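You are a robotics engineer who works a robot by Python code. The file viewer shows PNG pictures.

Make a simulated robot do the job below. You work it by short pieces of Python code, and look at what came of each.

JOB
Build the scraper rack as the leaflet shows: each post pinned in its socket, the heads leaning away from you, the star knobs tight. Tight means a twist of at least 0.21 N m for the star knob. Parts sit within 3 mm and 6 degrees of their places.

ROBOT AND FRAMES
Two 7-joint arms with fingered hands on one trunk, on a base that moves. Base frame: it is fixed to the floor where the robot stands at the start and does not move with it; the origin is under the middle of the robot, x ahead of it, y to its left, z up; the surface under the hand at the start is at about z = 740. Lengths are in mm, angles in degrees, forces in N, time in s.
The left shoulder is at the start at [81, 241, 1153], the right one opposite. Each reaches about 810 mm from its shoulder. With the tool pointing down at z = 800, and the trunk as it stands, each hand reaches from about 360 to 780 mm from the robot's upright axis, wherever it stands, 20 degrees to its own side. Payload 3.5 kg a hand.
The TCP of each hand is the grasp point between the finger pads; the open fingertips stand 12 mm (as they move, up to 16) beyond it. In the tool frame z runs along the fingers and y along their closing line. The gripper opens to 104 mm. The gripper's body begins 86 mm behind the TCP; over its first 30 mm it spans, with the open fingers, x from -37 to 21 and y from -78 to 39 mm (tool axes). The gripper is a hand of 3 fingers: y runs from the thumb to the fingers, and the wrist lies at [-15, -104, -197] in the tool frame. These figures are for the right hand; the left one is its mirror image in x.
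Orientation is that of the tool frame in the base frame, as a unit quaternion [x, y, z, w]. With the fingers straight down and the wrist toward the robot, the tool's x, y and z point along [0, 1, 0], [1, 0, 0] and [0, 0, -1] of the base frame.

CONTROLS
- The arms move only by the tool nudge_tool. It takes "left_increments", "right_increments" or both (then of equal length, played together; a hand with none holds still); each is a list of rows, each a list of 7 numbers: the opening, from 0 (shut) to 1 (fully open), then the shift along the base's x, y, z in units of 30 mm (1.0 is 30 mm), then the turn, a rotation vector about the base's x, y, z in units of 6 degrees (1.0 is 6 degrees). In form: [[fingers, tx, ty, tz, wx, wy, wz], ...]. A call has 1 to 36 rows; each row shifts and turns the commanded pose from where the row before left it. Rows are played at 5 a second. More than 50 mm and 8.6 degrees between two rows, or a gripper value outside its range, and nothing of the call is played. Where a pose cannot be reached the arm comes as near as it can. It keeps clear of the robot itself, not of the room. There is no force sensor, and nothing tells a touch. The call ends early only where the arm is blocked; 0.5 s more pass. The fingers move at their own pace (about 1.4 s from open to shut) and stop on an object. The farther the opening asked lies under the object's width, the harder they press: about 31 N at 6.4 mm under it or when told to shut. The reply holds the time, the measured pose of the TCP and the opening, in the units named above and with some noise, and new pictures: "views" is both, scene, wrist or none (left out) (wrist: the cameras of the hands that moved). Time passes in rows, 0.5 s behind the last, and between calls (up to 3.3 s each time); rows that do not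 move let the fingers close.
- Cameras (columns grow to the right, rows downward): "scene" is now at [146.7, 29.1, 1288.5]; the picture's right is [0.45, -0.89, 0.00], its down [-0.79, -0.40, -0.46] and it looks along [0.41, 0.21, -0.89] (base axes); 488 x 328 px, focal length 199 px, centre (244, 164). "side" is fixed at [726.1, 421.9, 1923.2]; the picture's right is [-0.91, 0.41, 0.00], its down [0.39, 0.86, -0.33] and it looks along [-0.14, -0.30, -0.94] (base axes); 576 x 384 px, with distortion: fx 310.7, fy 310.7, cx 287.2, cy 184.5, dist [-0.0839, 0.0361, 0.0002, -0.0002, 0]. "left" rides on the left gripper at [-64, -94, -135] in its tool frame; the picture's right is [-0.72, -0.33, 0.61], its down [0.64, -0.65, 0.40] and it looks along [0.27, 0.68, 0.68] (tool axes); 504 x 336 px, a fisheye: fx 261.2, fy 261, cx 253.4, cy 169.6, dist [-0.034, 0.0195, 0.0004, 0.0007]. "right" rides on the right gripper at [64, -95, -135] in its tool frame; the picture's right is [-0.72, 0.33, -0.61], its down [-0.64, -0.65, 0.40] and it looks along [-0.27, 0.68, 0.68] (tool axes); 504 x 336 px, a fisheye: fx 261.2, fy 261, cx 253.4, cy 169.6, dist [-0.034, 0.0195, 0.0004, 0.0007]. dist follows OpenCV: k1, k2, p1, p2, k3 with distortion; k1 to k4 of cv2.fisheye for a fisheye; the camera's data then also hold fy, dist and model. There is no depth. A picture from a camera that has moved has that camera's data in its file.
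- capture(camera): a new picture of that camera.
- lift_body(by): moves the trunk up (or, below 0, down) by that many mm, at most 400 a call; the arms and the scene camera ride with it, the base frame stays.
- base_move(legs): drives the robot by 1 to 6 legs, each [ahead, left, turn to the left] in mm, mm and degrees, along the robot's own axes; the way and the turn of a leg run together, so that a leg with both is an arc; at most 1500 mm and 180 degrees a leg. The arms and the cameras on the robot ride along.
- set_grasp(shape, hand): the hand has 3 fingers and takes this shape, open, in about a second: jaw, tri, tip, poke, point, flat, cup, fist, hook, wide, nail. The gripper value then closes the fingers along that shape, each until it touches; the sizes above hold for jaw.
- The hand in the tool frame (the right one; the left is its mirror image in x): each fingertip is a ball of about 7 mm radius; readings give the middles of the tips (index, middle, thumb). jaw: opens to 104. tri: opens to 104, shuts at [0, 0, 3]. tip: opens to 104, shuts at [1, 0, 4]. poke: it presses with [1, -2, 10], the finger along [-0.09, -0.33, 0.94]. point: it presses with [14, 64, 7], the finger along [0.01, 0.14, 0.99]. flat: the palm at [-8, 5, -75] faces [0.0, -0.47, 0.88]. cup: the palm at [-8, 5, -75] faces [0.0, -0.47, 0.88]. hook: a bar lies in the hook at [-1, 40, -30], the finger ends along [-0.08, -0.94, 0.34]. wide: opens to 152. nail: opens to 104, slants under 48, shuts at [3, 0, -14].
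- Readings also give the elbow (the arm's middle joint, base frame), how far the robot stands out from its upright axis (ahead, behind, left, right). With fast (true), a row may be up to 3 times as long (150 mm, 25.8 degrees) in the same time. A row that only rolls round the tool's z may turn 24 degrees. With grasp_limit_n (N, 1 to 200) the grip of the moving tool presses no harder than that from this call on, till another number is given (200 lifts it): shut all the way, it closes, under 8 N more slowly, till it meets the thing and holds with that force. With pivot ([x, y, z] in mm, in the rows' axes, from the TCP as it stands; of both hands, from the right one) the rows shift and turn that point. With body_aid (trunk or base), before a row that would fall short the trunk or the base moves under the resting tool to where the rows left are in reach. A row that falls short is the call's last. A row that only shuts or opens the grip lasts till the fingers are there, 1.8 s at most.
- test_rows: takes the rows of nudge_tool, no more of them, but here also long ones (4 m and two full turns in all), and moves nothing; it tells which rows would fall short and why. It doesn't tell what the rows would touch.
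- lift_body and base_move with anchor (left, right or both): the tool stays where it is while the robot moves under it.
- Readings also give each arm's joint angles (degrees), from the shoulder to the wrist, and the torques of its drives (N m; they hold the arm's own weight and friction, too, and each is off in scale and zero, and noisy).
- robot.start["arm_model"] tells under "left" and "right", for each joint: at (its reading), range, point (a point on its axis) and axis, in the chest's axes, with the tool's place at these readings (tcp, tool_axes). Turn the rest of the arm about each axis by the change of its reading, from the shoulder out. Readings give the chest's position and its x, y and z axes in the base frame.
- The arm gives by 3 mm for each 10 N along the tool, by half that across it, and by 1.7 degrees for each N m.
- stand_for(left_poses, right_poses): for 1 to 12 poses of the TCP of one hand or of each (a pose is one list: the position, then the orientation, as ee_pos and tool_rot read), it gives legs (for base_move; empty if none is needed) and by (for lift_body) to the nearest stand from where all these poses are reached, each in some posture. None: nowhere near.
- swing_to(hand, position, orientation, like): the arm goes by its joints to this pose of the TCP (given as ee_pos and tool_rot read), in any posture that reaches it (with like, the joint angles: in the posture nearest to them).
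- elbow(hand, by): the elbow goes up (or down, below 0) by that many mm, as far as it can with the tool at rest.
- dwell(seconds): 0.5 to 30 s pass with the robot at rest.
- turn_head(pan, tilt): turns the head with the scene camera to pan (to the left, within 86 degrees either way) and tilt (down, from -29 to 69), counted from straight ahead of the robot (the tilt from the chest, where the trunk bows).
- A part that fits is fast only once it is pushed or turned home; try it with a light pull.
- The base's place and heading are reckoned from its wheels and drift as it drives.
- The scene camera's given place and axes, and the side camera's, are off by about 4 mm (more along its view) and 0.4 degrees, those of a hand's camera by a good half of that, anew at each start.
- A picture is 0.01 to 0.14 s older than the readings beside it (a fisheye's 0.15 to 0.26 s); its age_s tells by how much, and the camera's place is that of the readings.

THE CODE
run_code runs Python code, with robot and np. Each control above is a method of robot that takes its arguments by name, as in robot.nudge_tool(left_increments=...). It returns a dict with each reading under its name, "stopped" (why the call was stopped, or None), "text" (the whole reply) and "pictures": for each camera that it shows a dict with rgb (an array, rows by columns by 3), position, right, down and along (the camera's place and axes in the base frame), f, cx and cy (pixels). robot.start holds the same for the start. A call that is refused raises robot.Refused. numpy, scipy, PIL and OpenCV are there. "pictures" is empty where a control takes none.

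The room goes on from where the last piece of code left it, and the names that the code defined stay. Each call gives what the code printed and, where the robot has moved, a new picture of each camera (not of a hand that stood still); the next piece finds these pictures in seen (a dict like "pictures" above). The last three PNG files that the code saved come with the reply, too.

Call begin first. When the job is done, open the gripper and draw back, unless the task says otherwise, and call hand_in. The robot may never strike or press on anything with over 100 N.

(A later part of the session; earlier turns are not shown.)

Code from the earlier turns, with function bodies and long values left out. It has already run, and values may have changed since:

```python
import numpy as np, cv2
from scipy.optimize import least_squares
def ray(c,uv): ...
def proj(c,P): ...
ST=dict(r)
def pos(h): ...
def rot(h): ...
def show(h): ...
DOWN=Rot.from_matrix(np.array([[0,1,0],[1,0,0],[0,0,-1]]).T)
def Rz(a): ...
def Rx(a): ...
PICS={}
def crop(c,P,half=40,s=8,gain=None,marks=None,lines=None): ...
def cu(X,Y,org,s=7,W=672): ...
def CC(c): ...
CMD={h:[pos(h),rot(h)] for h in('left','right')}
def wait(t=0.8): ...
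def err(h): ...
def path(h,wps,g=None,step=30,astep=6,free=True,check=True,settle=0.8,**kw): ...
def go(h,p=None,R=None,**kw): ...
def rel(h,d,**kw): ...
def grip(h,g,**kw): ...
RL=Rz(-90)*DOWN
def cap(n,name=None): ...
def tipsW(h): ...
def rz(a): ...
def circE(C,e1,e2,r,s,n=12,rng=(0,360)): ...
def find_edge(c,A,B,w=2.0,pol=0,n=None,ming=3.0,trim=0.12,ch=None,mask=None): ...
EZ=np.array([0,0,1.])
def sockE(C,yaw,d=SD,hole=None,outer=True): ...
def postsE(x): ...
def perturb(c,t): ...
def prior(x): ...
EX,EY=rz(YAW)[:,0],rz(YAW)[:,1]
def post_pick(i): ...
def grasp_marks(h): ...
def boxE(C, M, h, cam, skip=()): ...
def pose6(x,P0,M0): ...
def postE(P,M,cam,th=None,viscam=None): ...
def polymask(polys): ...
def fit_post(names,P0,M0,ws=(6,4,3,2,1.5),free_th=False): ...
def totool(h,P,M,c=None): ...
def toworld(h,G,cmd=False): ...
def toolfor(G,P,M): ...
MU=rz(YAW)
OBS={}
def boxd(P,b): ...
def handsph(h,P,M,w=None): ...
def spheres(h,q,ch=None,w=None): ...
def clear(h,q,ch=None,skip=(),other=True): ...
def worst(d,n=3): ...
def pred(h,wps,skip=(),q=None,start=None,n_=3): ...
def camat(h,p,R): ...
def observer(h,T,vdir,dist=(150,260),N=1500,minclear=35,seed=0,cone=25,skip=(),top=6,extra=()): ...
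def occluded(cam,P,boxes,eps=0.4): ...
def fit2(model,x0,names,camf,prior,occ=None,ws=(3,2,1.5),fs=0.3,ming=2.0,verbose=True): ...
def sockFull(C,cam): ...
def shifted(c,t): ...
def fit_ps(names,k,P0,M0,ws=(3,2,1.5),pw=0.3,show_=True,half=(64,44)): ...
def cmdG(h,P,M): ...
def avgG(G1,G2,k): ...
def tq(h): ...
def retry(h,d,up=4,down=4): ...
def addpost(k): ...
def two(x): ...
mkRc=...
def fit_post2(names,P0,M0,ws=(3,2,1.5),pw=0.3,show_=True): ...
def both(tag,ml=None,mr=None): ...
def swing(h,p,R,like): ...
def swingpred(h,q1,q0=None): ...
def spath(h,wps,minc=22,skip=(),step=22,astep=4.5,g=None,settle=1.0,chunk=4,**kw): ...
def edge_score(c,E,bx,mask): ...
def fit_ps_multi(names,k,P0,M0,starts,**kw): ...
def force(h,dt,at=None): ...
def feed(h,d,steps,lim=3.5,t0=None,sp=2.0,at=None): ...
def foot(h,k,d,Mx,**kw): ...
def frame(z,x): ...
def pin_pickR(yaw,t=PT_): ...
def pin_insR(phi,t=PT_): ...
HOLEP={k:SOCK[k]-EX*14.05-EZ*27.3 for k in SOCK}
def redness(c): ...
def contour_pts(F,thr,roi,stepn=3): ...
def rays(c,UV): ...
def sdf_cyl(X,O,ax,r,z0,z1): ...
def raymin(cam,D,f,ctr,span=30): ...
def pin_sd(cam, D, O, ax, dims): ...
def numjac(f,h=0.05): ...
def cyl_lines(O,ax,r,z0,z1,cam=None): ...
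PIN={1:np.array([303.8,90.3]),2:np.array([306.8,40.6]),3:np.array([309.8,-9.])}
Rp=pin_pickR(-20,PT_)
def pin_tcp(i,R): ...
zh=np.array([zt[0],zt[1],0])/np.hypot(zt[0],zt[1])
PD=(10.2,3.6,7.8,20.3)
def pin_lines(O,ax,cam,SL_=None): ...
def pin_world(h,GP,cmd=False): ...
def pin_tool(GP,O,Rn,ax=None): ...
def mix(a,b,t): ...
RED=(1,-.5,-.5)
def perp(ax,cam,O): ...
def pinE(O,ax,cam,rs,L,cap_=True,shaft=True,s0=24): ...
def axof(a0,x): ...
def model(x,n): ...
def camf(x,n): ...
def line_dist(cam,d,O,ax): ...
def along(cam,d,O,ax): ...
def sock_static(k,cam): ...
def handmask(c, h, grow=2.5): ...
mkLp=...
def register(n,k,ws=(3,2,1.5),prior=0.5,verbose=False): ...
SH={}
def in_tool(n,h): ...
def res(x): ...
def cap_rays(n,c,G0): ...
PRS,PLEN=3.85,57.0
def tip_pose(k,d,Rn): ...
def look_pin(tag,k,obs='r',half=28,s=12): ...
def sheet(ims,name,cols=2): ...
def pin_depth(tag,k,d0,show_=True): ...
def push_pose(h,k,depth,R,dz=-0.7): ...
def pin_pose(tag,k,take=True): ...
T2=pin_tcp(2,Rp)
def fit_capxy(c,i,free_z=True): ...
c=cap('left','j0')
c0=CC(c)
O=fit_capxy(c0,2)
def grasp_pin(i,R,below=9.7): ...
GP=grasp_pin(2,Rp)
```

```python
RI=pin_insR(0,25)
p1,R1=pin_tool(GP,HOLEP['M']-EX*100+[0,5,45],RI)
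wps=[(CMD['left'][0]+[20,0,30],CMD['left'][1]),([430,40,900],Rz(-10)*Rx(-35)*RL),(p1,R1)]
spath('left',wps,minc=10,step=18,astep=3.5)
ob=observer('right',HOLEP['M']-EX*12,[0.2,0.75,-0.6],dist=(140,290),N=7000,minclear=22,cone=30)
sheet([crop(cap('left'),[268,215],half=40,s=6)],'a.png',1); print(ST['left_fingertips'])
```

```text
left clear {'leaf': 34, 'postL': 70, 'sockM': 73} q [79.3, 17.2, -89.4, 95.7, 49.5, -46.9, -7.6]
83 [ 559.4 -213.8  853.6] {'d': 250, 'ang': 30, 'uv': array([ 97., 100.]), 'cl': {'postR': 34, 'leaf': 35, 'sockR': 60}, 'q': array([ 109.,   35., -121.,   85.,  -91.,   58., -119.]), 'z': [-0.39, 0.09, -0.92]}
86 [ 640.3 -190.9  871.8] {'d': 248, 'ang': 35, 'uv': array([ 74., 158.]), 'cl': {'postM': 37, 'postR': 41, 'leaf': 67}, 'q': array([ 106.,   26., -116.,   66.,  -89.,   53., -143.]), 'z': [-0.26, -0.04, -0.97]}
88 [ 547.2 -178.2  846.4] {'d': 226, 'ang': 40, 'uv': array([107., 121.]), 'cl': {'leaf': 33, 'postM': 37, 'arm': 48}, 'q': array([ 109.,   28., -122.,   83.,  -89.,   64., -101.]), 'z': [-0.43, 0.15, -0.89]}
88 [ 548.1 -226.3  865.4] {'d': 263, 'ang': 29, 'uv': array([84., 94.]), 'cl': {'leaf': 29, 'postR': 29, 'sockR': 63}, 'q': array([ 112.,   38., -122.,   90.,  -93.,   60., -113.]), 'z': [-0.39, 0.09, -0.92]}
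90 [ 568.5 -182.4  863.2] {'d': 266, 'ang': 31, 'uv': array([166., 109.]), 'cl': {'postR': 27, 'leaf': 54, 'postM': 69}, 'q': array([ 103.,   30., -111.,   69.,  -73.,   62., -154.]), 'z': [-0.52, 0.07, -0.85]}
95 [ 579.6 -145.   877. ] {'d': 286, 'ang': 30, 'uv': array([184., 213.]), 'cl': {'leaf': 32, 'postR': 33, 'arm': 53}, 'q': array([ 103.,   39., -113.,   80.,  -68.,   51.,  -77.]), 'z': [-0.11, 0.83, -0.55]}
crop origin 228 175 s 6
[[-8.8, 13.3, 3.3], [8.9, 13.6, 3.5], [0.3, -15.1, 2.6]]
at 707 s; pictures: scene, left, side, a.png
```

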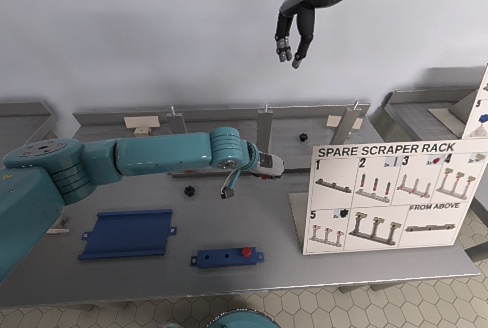

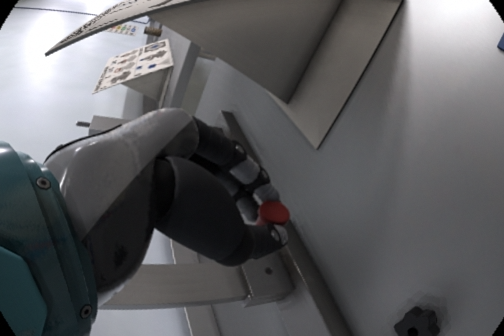

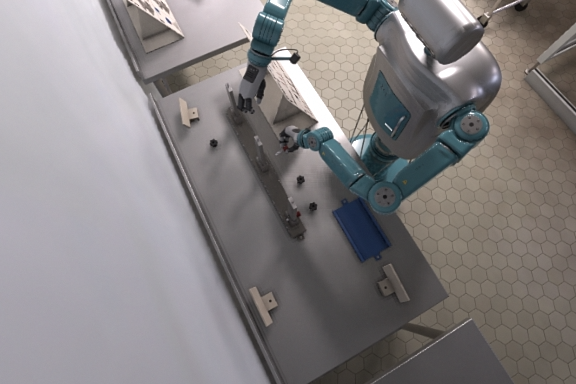

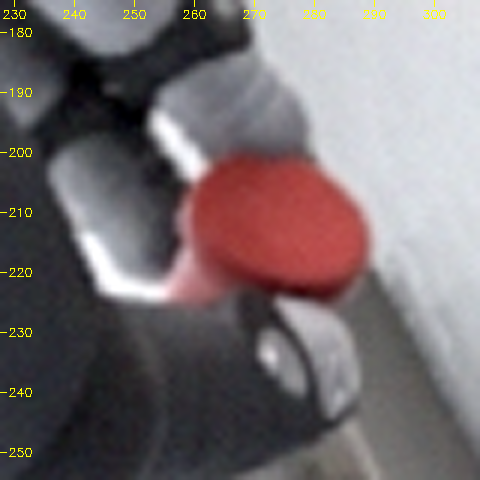

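```python
p,R=ob[1]
wps=[([630,-190,1100],R),(p,R)]; print(pred('right',wps)); spath('right',wps,minc=22)
go('left',*tip_pose('M',[-22,5,12],RI),step=8)
a,b=both('k1')
p0,R0=CMD['left']
wps=[(p0+[0,15,10],Rx(-30)*R0)]; print(pred('left',wps)); spath('left',wps,minc=10,step=8,astep=3); both('k2')
ims=[]
for k in('k1','k2'):
    c=PICS[k+'r']; tp,tR=c['T']['left']; O=tp+tR.apply(GP[0]); ax=tR.apply(GP[1]); ims.append(crop(CC(c),O+ax*45,half=36,s=10,lines=cyl_lines(O,ax,PRS,PD[3],PLEN,CC(c)['position'])))
sheet(ims,'a.png',2)
```

```text
({'postM': 37, 'postR': 41, 'leaf': 67}, 0, [106, 26, -116, 66, -89, 53, -143])
right clear {'postM': 34, 'postR': 42, 'leaf': 65} q [105.0, 25.4, -114.6, 65.6, -89.6, 53.5, -143.7]
({'sockM': 49, 'rail': 50, 'table': 54}, 0, [75, 28, -100, 89, 66, 1, -20])
left clear {'rail': 49, 'sockM': 49, 'table': 54} q [76.8, 27.5, -102.1, 88.2, 69.9, 2.4, -22.1]
crop origin 16 134 s 10
crop origin 6 120 s 10
at 720 s; pictures: scene, right, left, side, a.png
```

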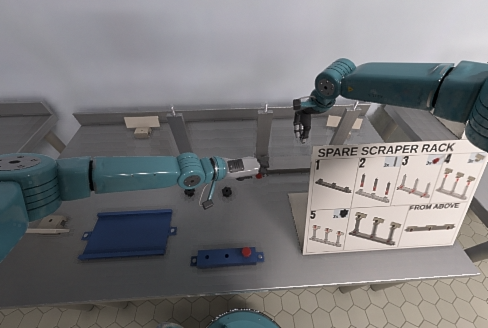

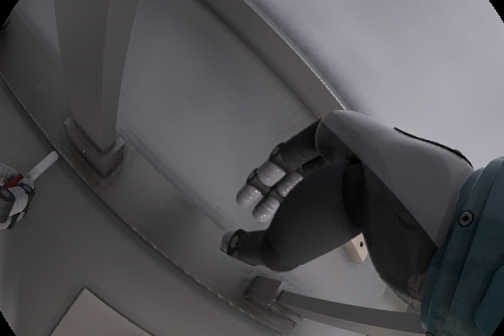

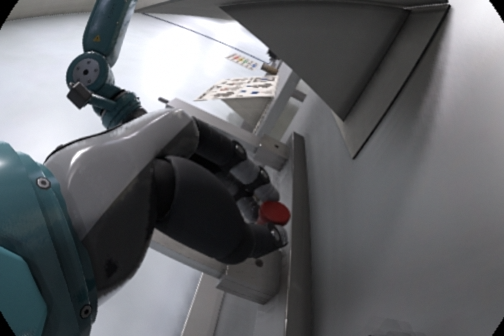

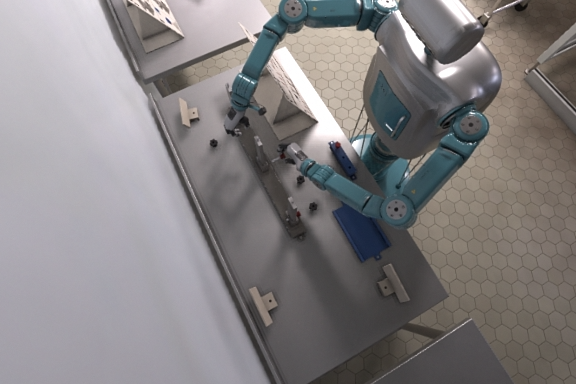

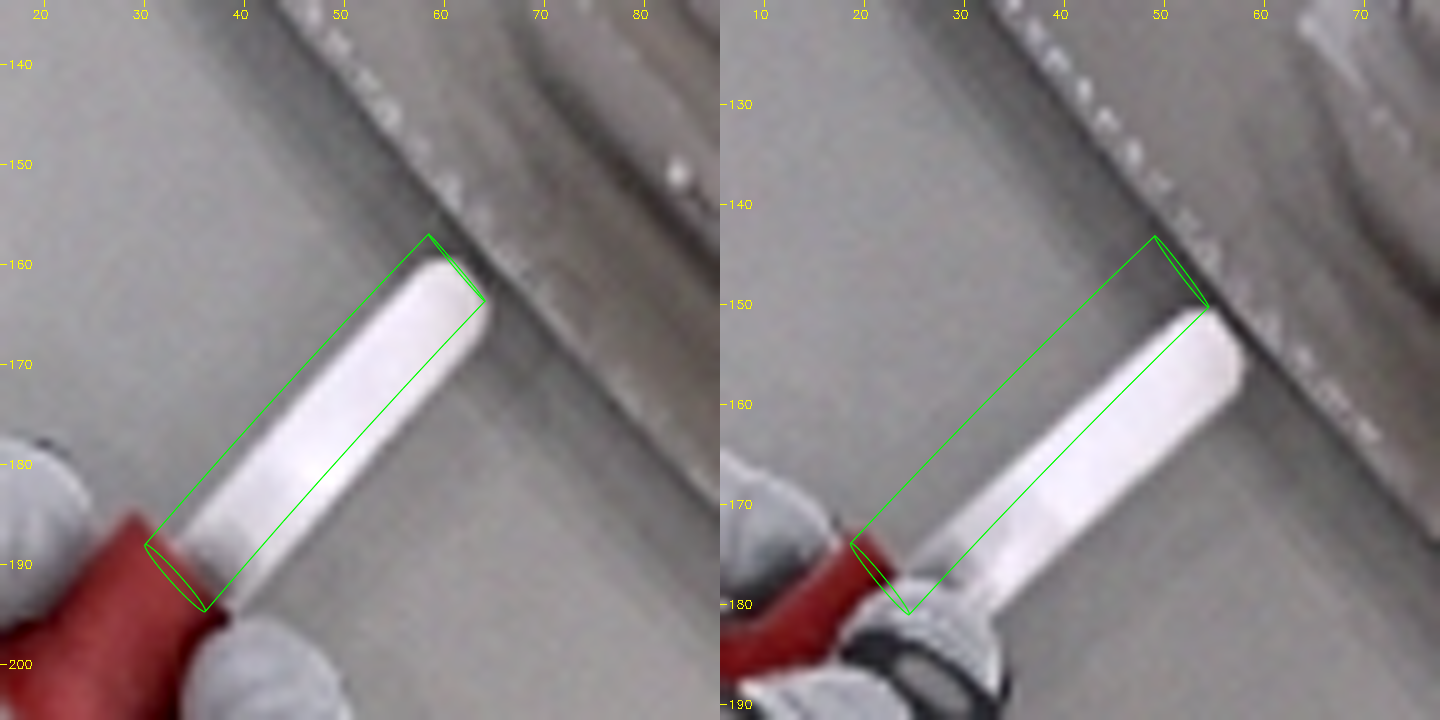

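```python
def fit_inhand(tags,k,GP,picks=None,show_=True):
    for t in tags:
        if t+'l' not in SH:
            PICS[t+'l']['mask']=mkLp; PICS[t+'r']['mask']=mkRc|handmask(PICS[t+'r'],'left')
            for e in 'lr': SH[t+e]=register(t+e,k)
        print(t,SH[t+'l'],SH[t+'r'])
    cams={t+e:in_tool(t+e,'left') for t in tags for e in 'lr'}; ln=tags[-1]+'l'
    cp=contour_pts(redness(PICS[ln]),0.33,[245,180,305,235]); D0=rays(cams[ln],cp); cl=cams[ln]['position']
    G=GP; nt=len(tags)
    for it,tol in enumerate((3,1.2)):
        d=raymin(cl,D0,lambda X:sdf_cyl(X,G[0],G[1],PD[0],0,PD[1]),G[0]); n_,m_=perp(G[1],cl,G[0])
        side=(cl+D0*((G[0]-cl)@D0.T)[:,None]-G[0])@m_; D=D0[(np.abs(d)<tol)&(side<3)]
        def res(x):
            O=G[0]+x[:3]; ax=axof(G[1],x[3:5]); out=[]
            for j,t in enumerate(tags):
                o,s_,W,pts,end=picks[t]; c=cams[t+'r']; cam=c['position']+x[5:8]+x[8+3*j:11+3*j]; v=[]
                for p in pts:
                    nn=np.cross(ray(c,cu(*p,o,s_,W)),ax); v.append((O-cam)@nn/np.linalg.norm(nn))
                v=np.array(v); out+=[(v[0]+v[2])/2/0.2,(v[1]+v[3])/2/0.2]
                out.append((along(cam,ray(c,cu(*end,o,s_,W)),O,ax)-PLEN)/0.6)
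            out+=list((raymin(cl,D,lambda X:sdf_cyl(X,O,ax,PD[0],0,PD[1]),O)-x[-1])/0.2/np.sqrt(len(D)/8))
            return np.r_[out,x[5:8]/0.6,x[8:-1]/0.45,x[-1]/0.2,x[:3]/3]
        s=least_squares(res,np.zeros(9+3*nt),jac=numjac(res),loss='soft_l1'); x=s.x
        G=(G[0]+x[:3],axof(G[1],x[3:5]))
    print(np.round(x[5:],2).tolist(),'sd',np.sqrt(np.diag(np.linalg.inv(s.jac.T@s.jac)))[:5],np.round(s.fun[:3*nt],1)); print(np.round(G,3).tolist(),'tip',G[0]+G[1]*PLEN)
    if show_: sheet([crop(cams[ln],G[0]+G[1]*8,half=30,s=8,lines=pin_lines(*G,cl))]+[crop(shifted(cams[t+'r'],x[5:8]),G[0]+G[1]*35,half=30,s=8,lines=pin_lines(*G,cams[t+'r']['position'],(PRS,PLEN))) for t in tags],'a.png',nt+1)
    return G
GP=fit_inhand(['k1','k2'],'M',GP,{'k1':((16,134),10,720,[(200,508),(400,283),(262,577),(465,350)],(470,280)),'k2':((6,120),10,720,[(962,506),(1160,334),(1030,584),(1220,410)],(1232,330))})
```

```text
k1 [-1.4 -0.6  0.4] [-0.7 -0.   0.6]
k2 [-0.5 -1.   1.1] [-0.7 -0.   0.6]
[0.57, -0.22, -0.13, 0.0, 0.01, 0.0, 0.27, -0.13, -0.08, 0.02] sd [0.3 0.5 0.6 1.1 0.7] [-0.   0.1 -0.  -0.3  0.  -0.5]
[[-8.314, 0.217, 1.438], [0.841, -0.052, 0.539]] tip [39.6 -2.8 32.2]
crop origin 241 189 s 8
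crop origin 16 149 s 8
crop origin 9 138 s 8
at 720 s; pictures: a.png
```

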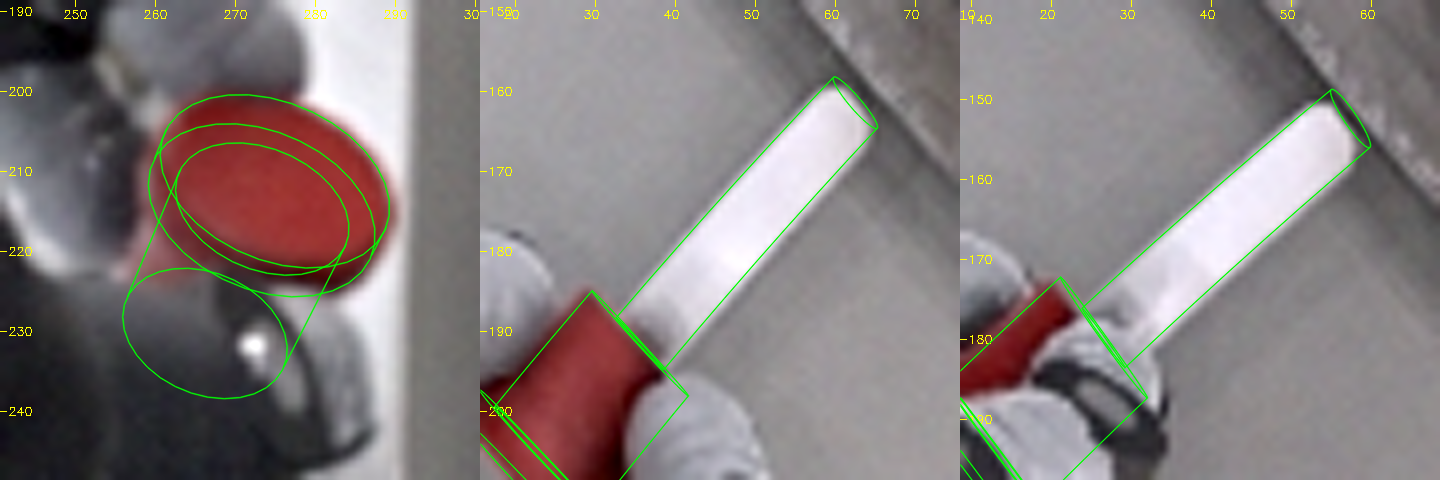

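```python
RI=tip_pose('M',[0,0,0],pin_insR(5,30))[1]
wps=[tip_pose('M',[-20,0,10],RI),tip_pose('M',[-6,0,0],RI)]
print(pred('left',wps+[tip_pose('M',[25,0,0],RI)],n_=5))
path('left',wps,step=8,astep=3,settle=1.2)
cr,O,ax=look_pin('k3','M',half=24,s=12)
```

```text
({'sockM': 7, 'rail': 13, 'postM': 14, 'leaf': 39, 'table': 39}, 0, [69, 15, -83, 79, 50, -32, -29])
tip by own camera [-6.6 -0.8 -1. ] axis [1.0, -0.0, 0.001] shifts [-2.3 -0.4  0.8] [-0.7  0.   1. ]
crop origin 54 134 s 12
crop origin 54 134 s 12
crop origin 230 186 s 8
at 724 s; pictures: scene, left, side, a.png
```

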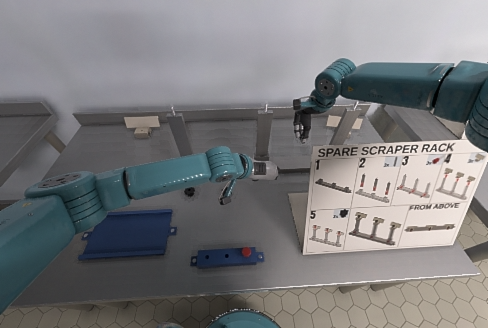

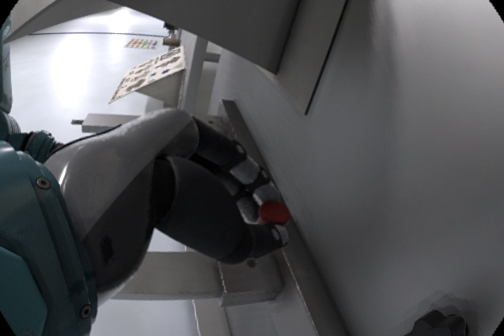

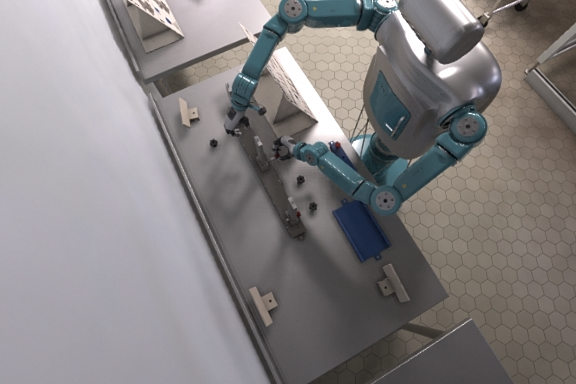

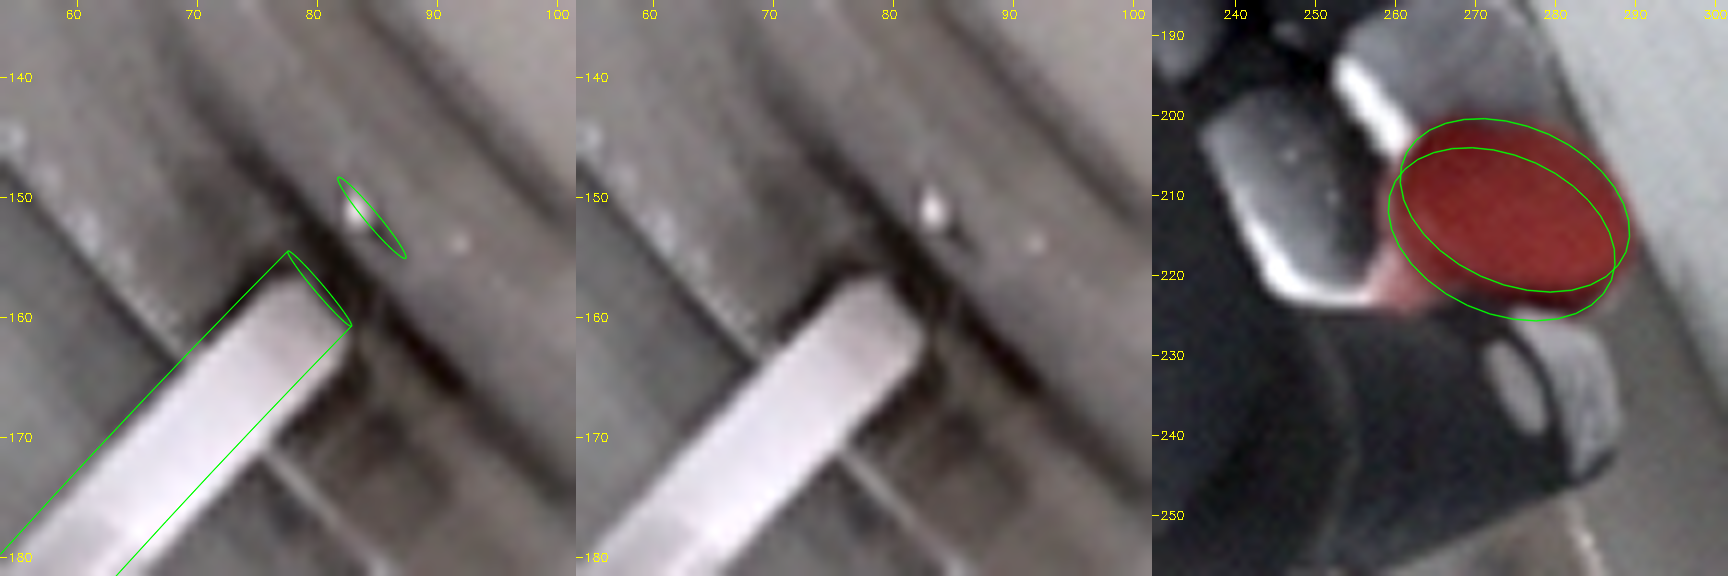

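```python
import inspect
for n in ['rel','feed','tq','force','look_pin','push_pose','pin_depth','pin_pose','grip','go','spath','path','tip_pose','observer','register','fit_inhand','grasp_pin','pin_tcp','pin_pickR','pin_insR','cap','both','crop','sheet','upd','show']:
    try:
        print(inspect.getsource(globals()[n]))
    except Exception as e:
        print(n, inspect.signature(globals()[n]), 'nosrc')
show()
```

```text
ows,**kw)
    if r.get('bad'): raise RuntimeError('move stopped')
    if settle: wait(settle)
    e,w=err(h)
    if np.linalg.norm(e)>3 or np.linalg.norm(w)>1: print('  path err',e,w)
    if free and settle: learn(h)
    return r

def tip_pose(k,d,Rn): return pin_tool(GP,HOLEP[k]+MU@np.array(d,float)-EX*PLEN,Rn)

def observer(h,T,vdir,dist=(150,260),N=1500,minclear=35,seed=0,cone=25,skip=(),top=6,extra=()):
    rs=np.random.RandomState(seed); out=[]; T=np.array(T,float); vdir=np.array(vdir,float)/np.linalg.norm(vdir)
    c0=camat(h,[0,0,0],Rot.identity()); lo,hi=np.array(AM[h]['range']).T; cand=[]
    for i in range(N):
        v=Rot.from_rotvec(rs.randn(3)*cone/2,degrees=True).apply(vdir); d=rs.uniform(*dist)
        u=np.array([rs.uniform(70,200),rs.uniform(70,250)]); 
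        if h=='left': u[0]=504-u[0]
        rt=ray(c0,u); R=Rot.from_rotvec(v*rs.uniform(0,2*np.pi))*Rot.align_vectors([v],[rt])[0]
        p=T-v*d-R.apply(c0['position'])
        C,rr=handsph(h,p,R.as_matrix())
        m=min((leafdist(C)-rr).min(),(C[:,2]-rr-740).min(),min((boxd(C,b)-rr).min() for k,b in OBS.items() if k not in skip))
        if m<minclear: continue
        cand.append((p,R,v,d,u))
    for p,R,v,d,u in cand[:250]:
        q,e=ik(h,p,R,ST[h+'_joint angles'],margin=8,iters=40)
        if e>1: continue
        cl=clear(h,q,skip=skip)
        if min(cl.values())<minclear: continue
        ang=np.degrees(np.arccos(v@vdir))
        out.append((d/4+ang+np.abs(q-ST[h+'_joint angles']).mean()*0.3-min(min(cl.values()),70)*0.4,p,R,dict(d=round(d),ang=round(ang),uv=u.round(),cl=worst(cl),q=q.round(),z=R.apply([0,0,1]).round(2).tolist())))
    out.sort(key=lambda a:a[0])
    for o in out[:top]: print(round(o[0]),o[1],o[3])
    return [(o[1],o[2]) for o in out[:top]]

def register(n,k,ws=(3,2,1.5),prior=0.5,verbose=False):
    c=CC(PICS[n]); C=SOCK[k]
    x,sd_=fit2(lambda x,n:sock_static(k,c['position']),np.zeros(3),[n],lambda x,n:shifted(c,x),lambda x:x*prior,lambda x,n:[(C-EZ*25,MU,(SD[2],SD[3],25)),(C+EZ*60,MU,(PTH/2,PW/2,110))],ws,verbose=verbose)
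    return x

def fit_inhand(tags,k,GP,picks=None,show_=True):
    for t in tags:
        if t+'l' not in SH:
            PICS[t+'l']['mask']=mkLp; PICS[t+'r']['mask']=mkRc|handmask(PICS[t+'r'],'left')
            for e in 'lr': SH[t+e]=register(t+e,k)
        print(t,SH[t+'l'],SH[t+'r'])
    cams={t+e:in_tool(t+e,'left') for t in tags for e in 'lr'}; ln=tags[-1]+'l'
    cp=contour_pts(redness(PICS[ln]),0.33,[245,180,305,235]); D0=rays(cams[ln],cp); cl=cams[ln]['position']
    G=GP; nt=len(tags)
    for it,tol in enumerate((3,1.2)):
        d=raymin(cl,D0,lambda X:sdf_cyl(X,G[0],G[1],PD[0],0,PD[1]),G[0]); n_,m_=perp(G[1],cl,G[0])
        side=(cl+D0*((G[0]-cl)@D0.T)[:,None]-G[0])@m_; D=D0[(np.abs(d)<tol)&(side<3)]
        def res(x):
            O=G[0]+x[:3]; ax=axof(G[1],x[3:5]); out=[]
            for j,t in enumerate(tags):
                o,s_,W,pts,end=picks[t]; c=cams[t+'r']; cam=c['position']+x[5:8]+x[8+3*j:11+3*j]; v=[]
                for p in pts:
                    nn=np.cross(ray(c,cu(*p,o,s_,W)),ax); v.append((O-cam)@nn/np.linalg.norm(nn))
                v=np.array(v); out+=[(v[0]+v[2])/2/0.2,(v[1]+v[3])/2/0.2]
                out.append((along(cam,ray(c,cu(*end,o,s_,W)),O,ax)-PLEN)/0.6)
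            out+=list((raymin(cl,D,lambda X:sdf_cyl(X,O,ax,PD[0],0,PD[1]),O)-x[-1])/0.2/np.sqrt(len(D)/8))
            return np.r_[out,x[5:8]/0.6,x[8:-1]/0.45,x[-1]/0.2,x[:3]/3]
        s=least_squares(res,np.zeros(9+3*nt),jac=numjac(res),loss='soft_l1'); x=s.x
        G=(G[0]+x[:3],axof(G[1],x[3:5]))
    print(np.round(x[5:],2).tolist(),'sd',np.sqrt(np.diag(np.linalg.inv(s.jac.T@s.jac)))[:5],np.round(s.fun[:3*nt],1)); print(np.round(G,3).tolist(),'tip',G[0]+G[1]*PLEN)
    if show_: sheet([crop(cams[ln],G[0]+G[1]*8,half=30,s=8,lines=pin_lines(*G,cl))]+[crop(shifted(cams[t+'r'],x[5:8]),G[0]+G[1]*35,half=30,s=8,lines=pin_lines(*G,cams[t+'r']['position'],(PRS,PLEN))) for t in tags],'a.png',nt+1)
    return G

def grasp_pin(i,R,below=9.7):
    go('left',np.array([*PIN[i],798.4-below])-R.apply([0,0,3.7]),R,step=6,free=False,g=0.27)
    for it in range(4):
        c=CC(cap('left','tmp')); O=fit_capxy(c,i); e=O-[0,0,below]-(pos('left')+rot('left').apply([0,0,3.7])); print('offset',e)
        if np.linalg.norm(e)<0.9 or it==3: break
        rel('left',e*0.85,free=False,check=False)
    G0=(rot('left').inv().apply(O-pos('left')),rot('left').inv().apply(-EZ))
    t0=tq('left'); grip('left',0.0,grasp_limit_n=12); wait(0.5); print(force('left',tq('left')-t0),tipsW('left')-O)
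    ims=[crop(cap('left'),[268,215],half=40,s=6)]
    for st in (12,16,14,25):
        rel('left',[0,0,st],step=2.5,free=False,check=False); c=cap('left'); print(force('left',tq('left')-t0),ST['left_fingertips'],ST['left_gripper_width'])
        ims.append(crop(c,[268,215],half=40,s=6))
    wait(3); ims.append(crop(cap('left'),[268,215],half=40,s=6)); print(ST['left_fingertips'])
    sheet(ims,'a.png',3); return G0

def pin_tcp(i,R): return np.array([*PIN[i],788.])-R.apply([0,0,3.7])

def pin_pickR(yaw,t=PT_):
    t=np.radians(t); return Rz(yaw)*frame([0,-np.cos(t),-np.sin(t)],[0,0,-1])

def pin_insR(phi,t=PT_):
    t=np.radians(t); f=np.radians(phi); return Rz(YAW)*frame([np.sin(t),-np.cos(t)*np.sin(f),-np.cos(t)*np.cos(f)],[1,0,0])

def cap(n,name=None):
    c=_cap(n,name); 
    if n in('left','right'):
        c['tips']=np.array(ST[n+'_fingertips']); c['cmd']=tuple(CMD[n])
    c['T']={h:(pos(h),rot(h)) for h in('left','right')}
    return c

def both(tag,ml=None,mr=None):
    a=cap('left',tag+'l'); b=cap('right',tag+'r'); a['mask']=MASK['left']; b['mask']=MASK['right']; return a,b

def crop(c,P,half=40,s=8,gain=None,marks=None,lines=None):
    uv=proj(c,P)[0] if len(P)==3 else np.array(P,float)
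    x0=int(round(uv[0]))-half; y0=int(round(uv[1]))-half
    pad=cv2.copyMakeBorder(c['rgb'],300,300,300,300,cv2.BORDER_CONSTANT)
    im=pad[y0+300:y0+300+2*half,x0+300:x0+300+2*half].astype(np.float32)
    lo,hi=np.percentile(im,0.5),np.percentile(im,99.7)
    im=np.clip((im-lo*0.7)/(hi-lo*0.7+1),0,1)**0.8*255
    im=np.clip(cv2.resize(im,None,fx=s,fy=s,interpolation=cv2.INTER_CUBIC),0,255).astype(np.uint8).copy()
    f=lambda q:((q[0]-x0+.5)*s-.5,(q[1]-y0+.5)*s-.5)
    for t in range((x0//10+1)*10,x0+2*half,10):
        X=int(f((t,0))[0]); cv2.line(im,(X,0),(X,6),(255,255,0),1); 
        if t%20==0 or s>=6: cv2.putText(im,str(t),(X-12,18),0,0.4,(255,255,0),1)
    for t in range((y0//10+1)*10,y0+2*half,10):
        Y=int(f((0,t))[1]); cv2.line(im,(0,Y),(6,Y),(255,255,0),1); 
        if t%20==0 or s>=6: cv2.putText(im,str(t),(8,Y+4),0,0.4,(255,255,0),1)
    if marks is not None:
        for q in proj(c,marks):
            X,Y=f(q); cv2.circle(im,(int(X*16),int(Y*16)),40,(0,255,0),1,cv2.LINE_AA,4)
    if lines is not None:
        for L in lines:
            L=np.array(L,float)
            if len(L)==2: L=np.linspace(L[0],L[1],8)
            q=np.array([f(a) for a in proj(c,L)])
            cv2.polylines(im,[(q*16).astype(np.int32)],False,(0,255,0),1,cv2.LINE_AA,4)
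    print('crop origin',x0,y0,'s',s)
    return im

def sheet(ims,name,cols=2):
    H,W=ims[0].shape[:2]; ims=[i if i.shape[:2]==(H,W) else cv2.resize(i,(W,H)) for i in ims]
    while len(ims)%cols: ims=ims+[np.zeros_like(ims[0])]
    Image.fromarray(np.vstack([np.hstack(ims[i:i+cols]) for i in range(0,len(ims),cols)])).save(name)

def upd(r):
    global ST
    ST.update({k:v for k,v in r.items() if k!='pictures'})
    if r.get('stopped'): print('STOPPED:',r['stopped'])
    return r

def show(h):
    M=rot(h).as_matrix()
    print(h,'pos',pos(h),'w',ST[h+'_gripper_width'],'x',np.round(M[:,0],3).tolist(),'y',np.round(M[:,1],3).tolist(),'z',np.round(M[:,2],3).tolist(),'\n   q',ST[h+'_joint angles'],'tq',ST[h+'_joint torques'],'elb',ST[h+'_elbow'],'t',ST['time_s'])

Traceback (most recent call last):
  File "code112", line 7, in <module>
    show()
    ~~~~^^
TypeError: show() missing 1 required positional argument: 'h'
at 724 s; pictures: none, as the robot has not moved
```

```python
show('left'); show('right')
```

```text
left pos [549.3 -65.7 792.6] w 12.5 x [0.838, 0.054, 0.543] y [0.007, -0.996, 0.088] z [0.545, -0.069, -0.835] 
   q [67.2, 17.0, -83.8, 86.6, 40.7, -34.6, -19.9] tq [12.54, -1.54, 5.66, 1.86, -0.05, 0.8, 0.0] elb [330.3, 301.9, 1000.3] t 724.1
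right pos [ 642.1 -188.4  871.8] w 18.8 x [-0.125, 0.992, -0.006] y [0.959, 0.119, -0.259] z [-0.256, -0.038, -0.966] 
   q [105.0, 25.3, -114.6, 65.6, -89.6, 53.5, -143.7] tq [18.66, -0.04, 6.84, -1.29, -0.13, -0.44, -0.02] elb [362.8, -347.8, 1165.8] t 724.1
at 724 s; pictures: none, as the robot has not moved
```

```python
rel('left',MU@[3,1.3,1.0],step=1.5,free=False,check=False); wait(0.4)
t0=tq('left'); _=look_pin('k4','M',half=24,s=12)
```

```text
Traceback (most recent call last):
  File "code114", line 1, in <module>
    rel('left',MU@[3,1.3,1.0],step=1.5,free=False,check=False); wait(0.4)
                                                                ~~~~^^^^^
  File "code30", line 16, in wait
    def wait(t=0.8): return upd(robot.dwell(seconds=t))
                                ~~~~~~~~~~~^^^^^^^^^^^
Refused: 0.4 is not a number from 0.5 to 30
at 726 s; pictures: scene, side
```

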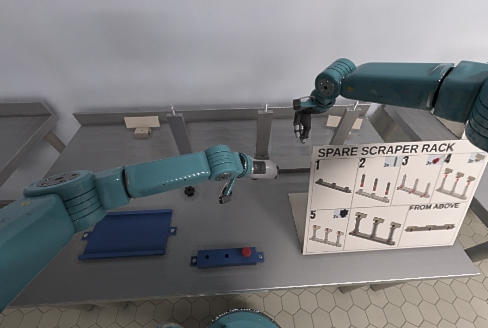

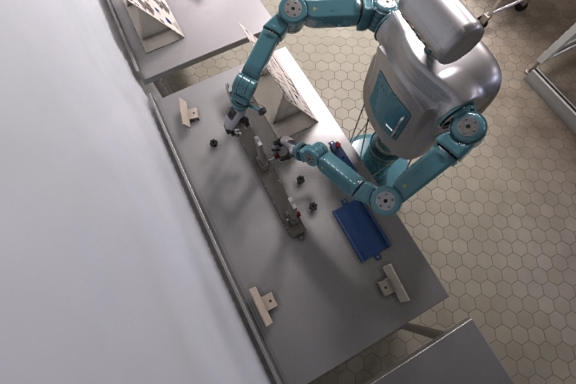

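```python
wait(0.5)
t0=tq('left'); _=look_pin('k4','M',half=24,s=12)
```

```text
tip by own camera [-5.   0.8  1.1] axis [1.0, -0.001, 0.001] shifts [-1.1  0.1 -0.3] [-0.7 -0.   0.5]
crop origin 54 134 s 12
crop origin 54 134 s 12
crop origin 230 186 s 8
at 726 s; pictures: scene, side, a.png
```

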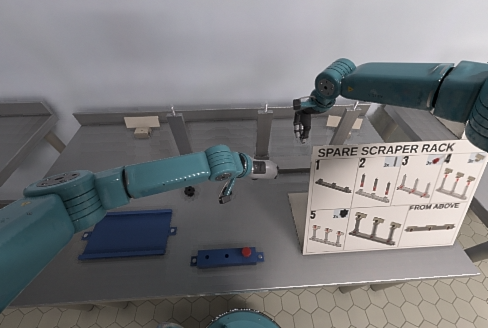

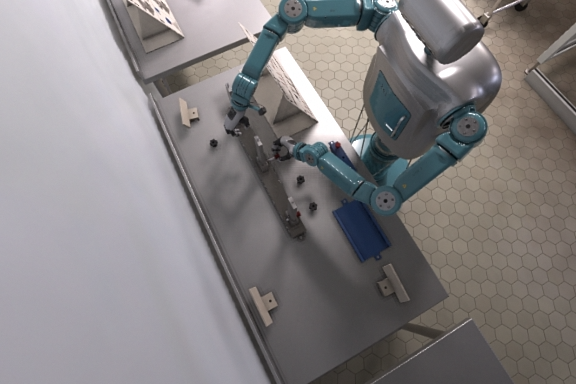

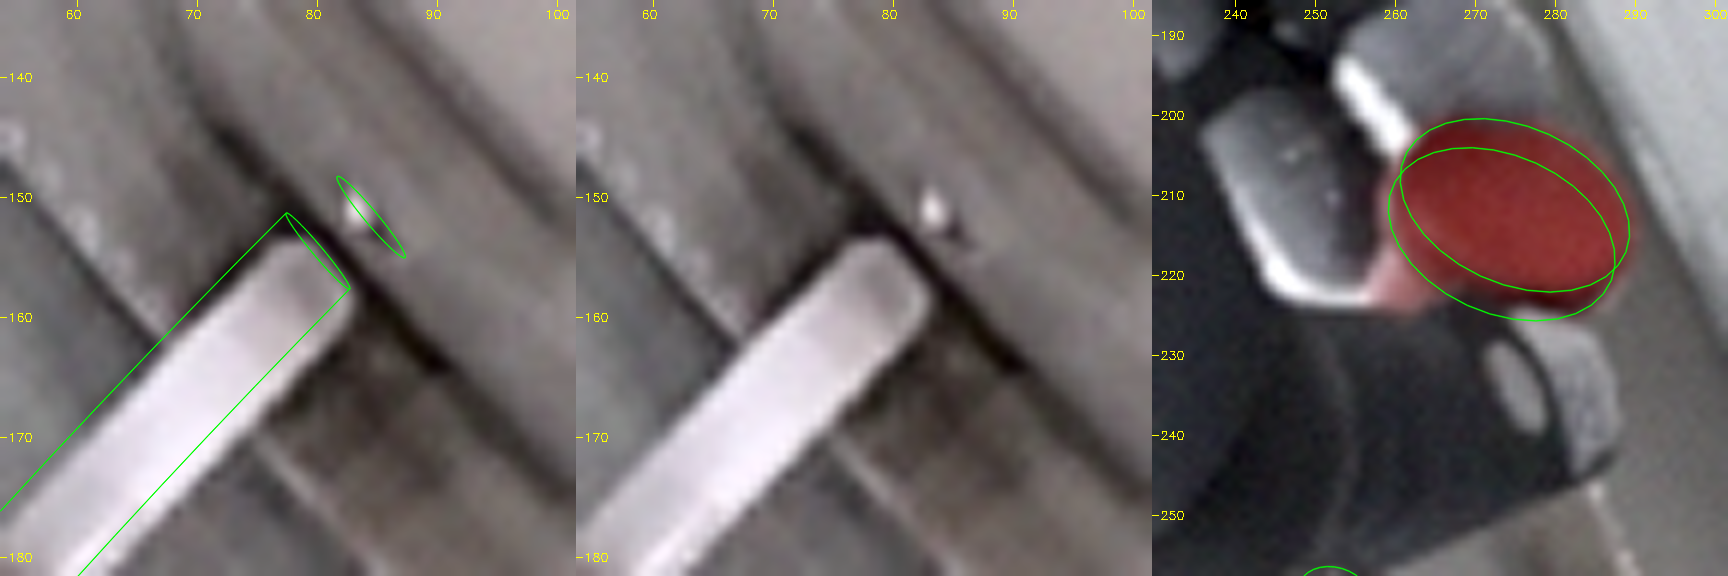

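```python
feed('left',EX,[3,2,2,2,2],t0=t0,lim=3,sp=1); wait(0.5); _=look_pin('k5','M',half=24,s=12)
```

```text
3 F [-0.8  1.2  1.4] [0.04, 0.03, 0.01] [-0.2 -1.3  0.5]
5 F [-0.2  0.2 -0. ] [0.03, 0.05, -0.01] [-1.6 -0.3 -0.8]
7 F [ 0.1 -0.1 -0.1] [0.03, -0.01, 0.01] [-0.8  0.8  0.4]
9 F [-0.1  0.  -0.1] [-0.02, 0.02, 0.02] [-0.4 -0.   0.5]
11 F [-0.5  0.4  0.2] [0.03, 0.08, -0.03] [-0.4  0.4  0.9]
tip by own camera [6.3 1.7 1.6] axis [1.0, -0.002, -0.003] shifts [-2.   0.1  0.6] [-0.7 -0.   0.6]
crop origin 54 134 s 12
crop origin 54 134 s 12
crop origin 230 186 s 8
at 733 s; pictures: scene, left, side, a.png
```

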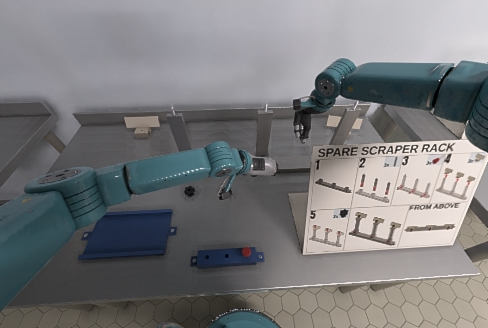

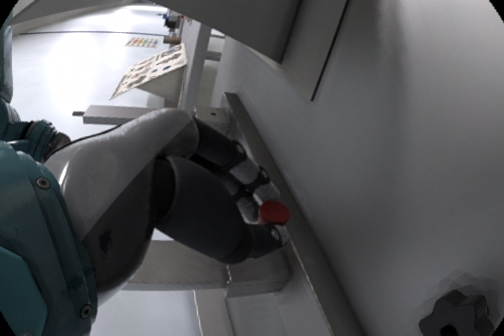

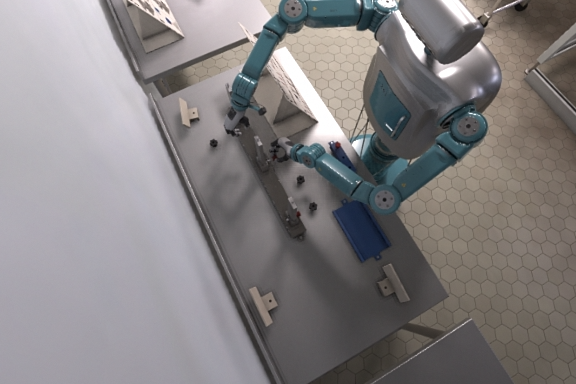

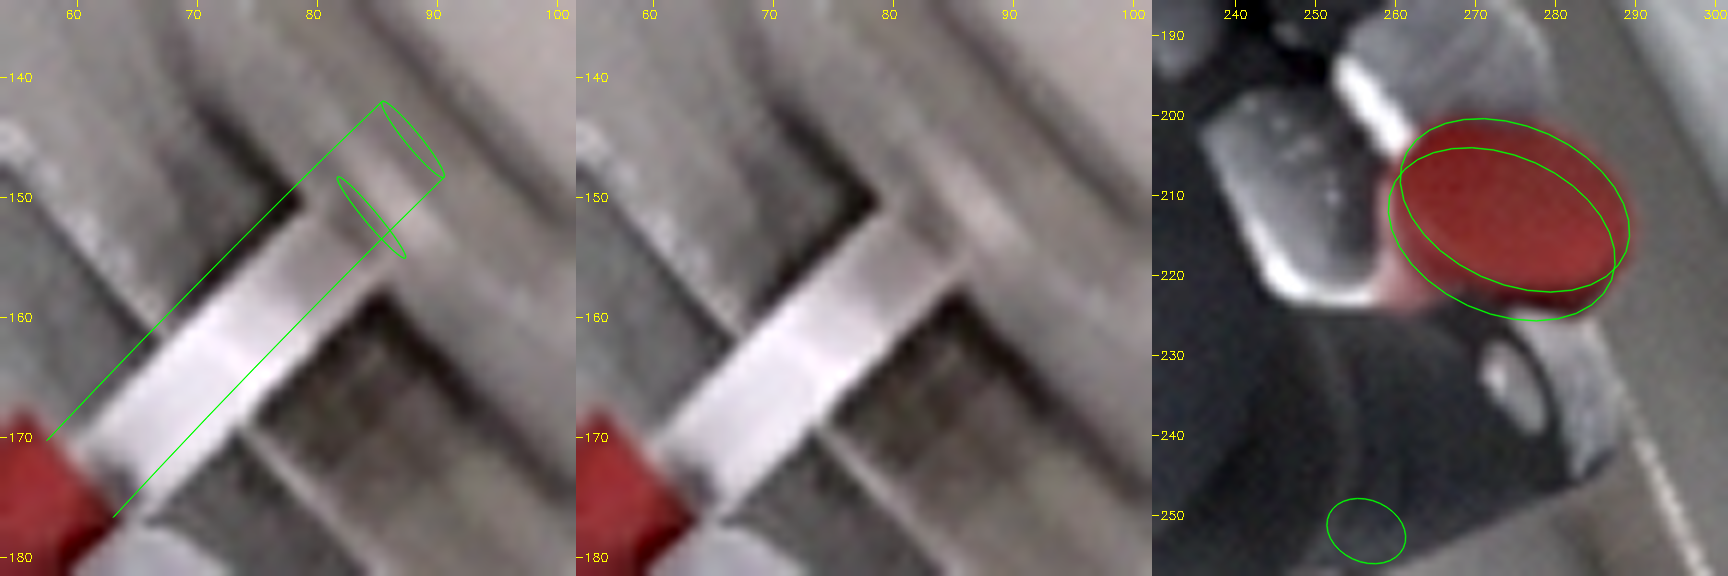

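```python
feed('left',EX,[2,2,2,3,3,3,3],t0=t0,lim=4,sp=1); wait(0.5); _=look_pin('k6','M',half=36,s=8)
```

```text
2 F [-0.2  0.1  0. ] [-0.02, 0.04, 0.01] [-1.2 -0.4  0.9]
4 F [ 0.1 -0.8 -0.4] [-0.02, -0.07, 0.05] [ 0.5 -0.1  1.1]
6 F [ 0.3 -0.1 -0.2] [0.09, 0.02, 0.03] [ 0.3 -1.2 -0.5]
9 F [-0.3  0.1  0.1] [0.07, 0.06, -0.01] [-0.3 -1.1 -0.6]
12 F [0.  0.2 0.1] [0.09, 0.05, 0.0] [-0.  -0.7  0.6]
15 F [ 0.1 -0.4 -0.8] [0.03, 0.08, 0.02] [ 0.7 -0.3 -0.8]
18 F [-0.  -1.1 -0.6] [0.06, -0.09, -0.03] [-0.8  1.3  0.4]
tip by own camera [24.2  2.2  1.7] axis [1.0, -0.004, -0.001] shifts [-1.7 -0.1  1. ] [-0.5  0.2  0.5]
crop origin 42 122 s 8
crop origin 42 122 s 8
crop origin 212 168 s 5
at 743 s; pictures: scene, left, side, a.png
```

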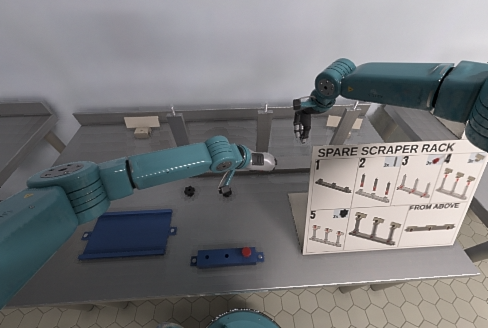

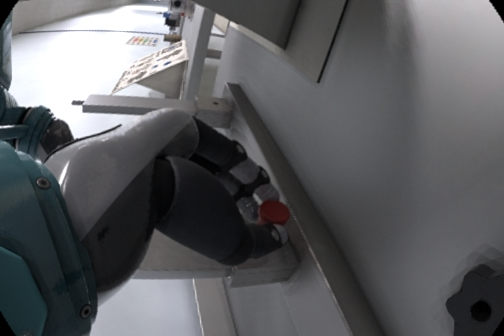

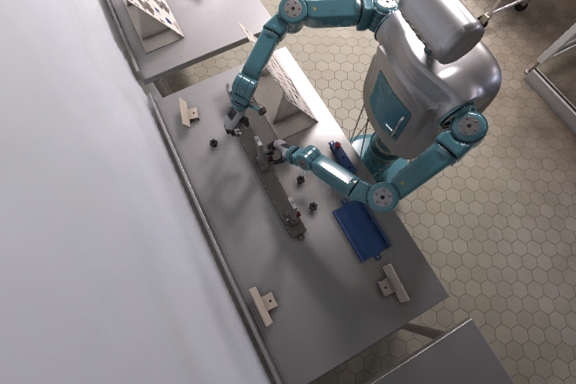

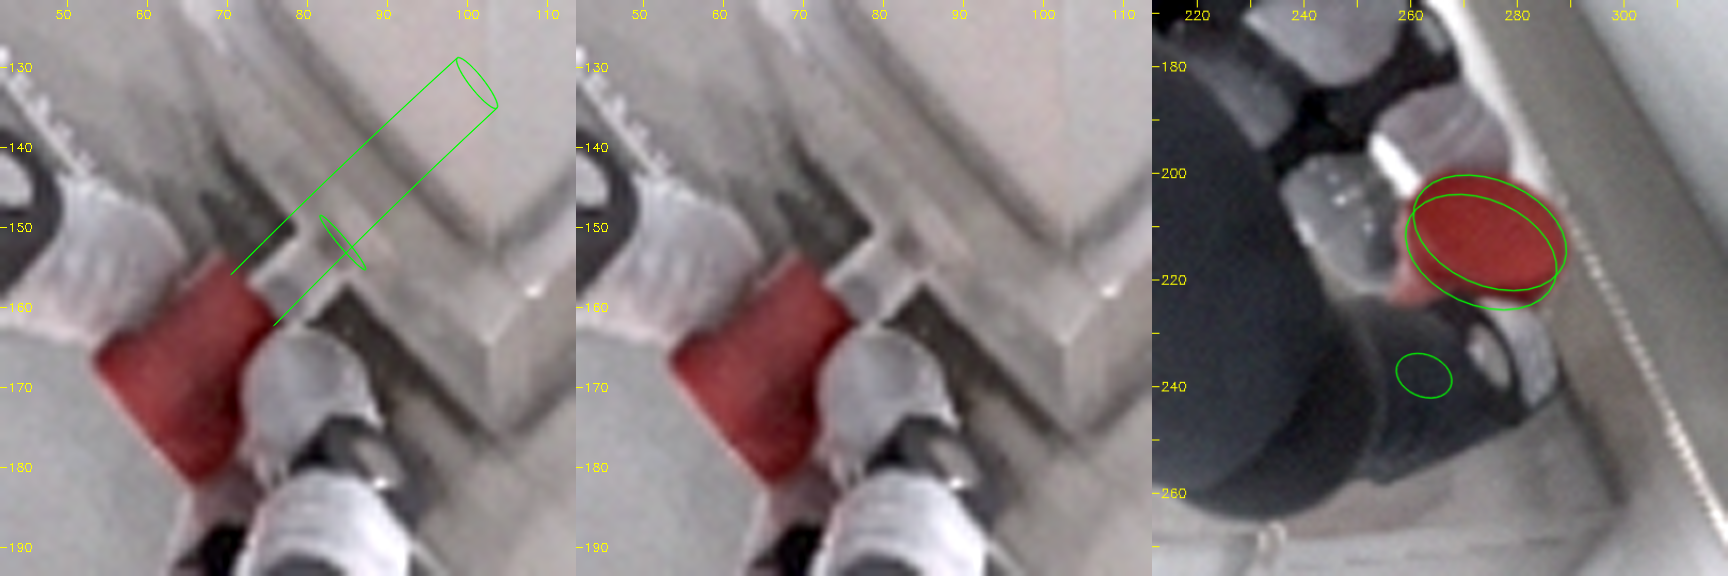

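```python
grip('left',0.22); grip('left',0.33)
rel('left',-EX*32+[0,0,8],step=4,free=False,check=False)
rel('left',-EX*10+[0,0,10],step=5,free=False,check=False)
pin_depth('k7','M',24)
```

```text
left width 21.4 tips [[-9.2, 17.9, 3.8], [7.7, 18.2, 4.2], [0.2, -19.5, 3.4]]
left width 32.1 tips [[-8.9, 23.7, 4.7], [8.0, 24.3, 4.0], [0.1, -24.3, 2.9]]
crop origin 228 208 s 8
crop origin 26 120 s 8
pin depth [('r', np.float64(24.75), np.float64(0.52), 93)]
at 751 s; pictures: scene, left, side, a.png
```

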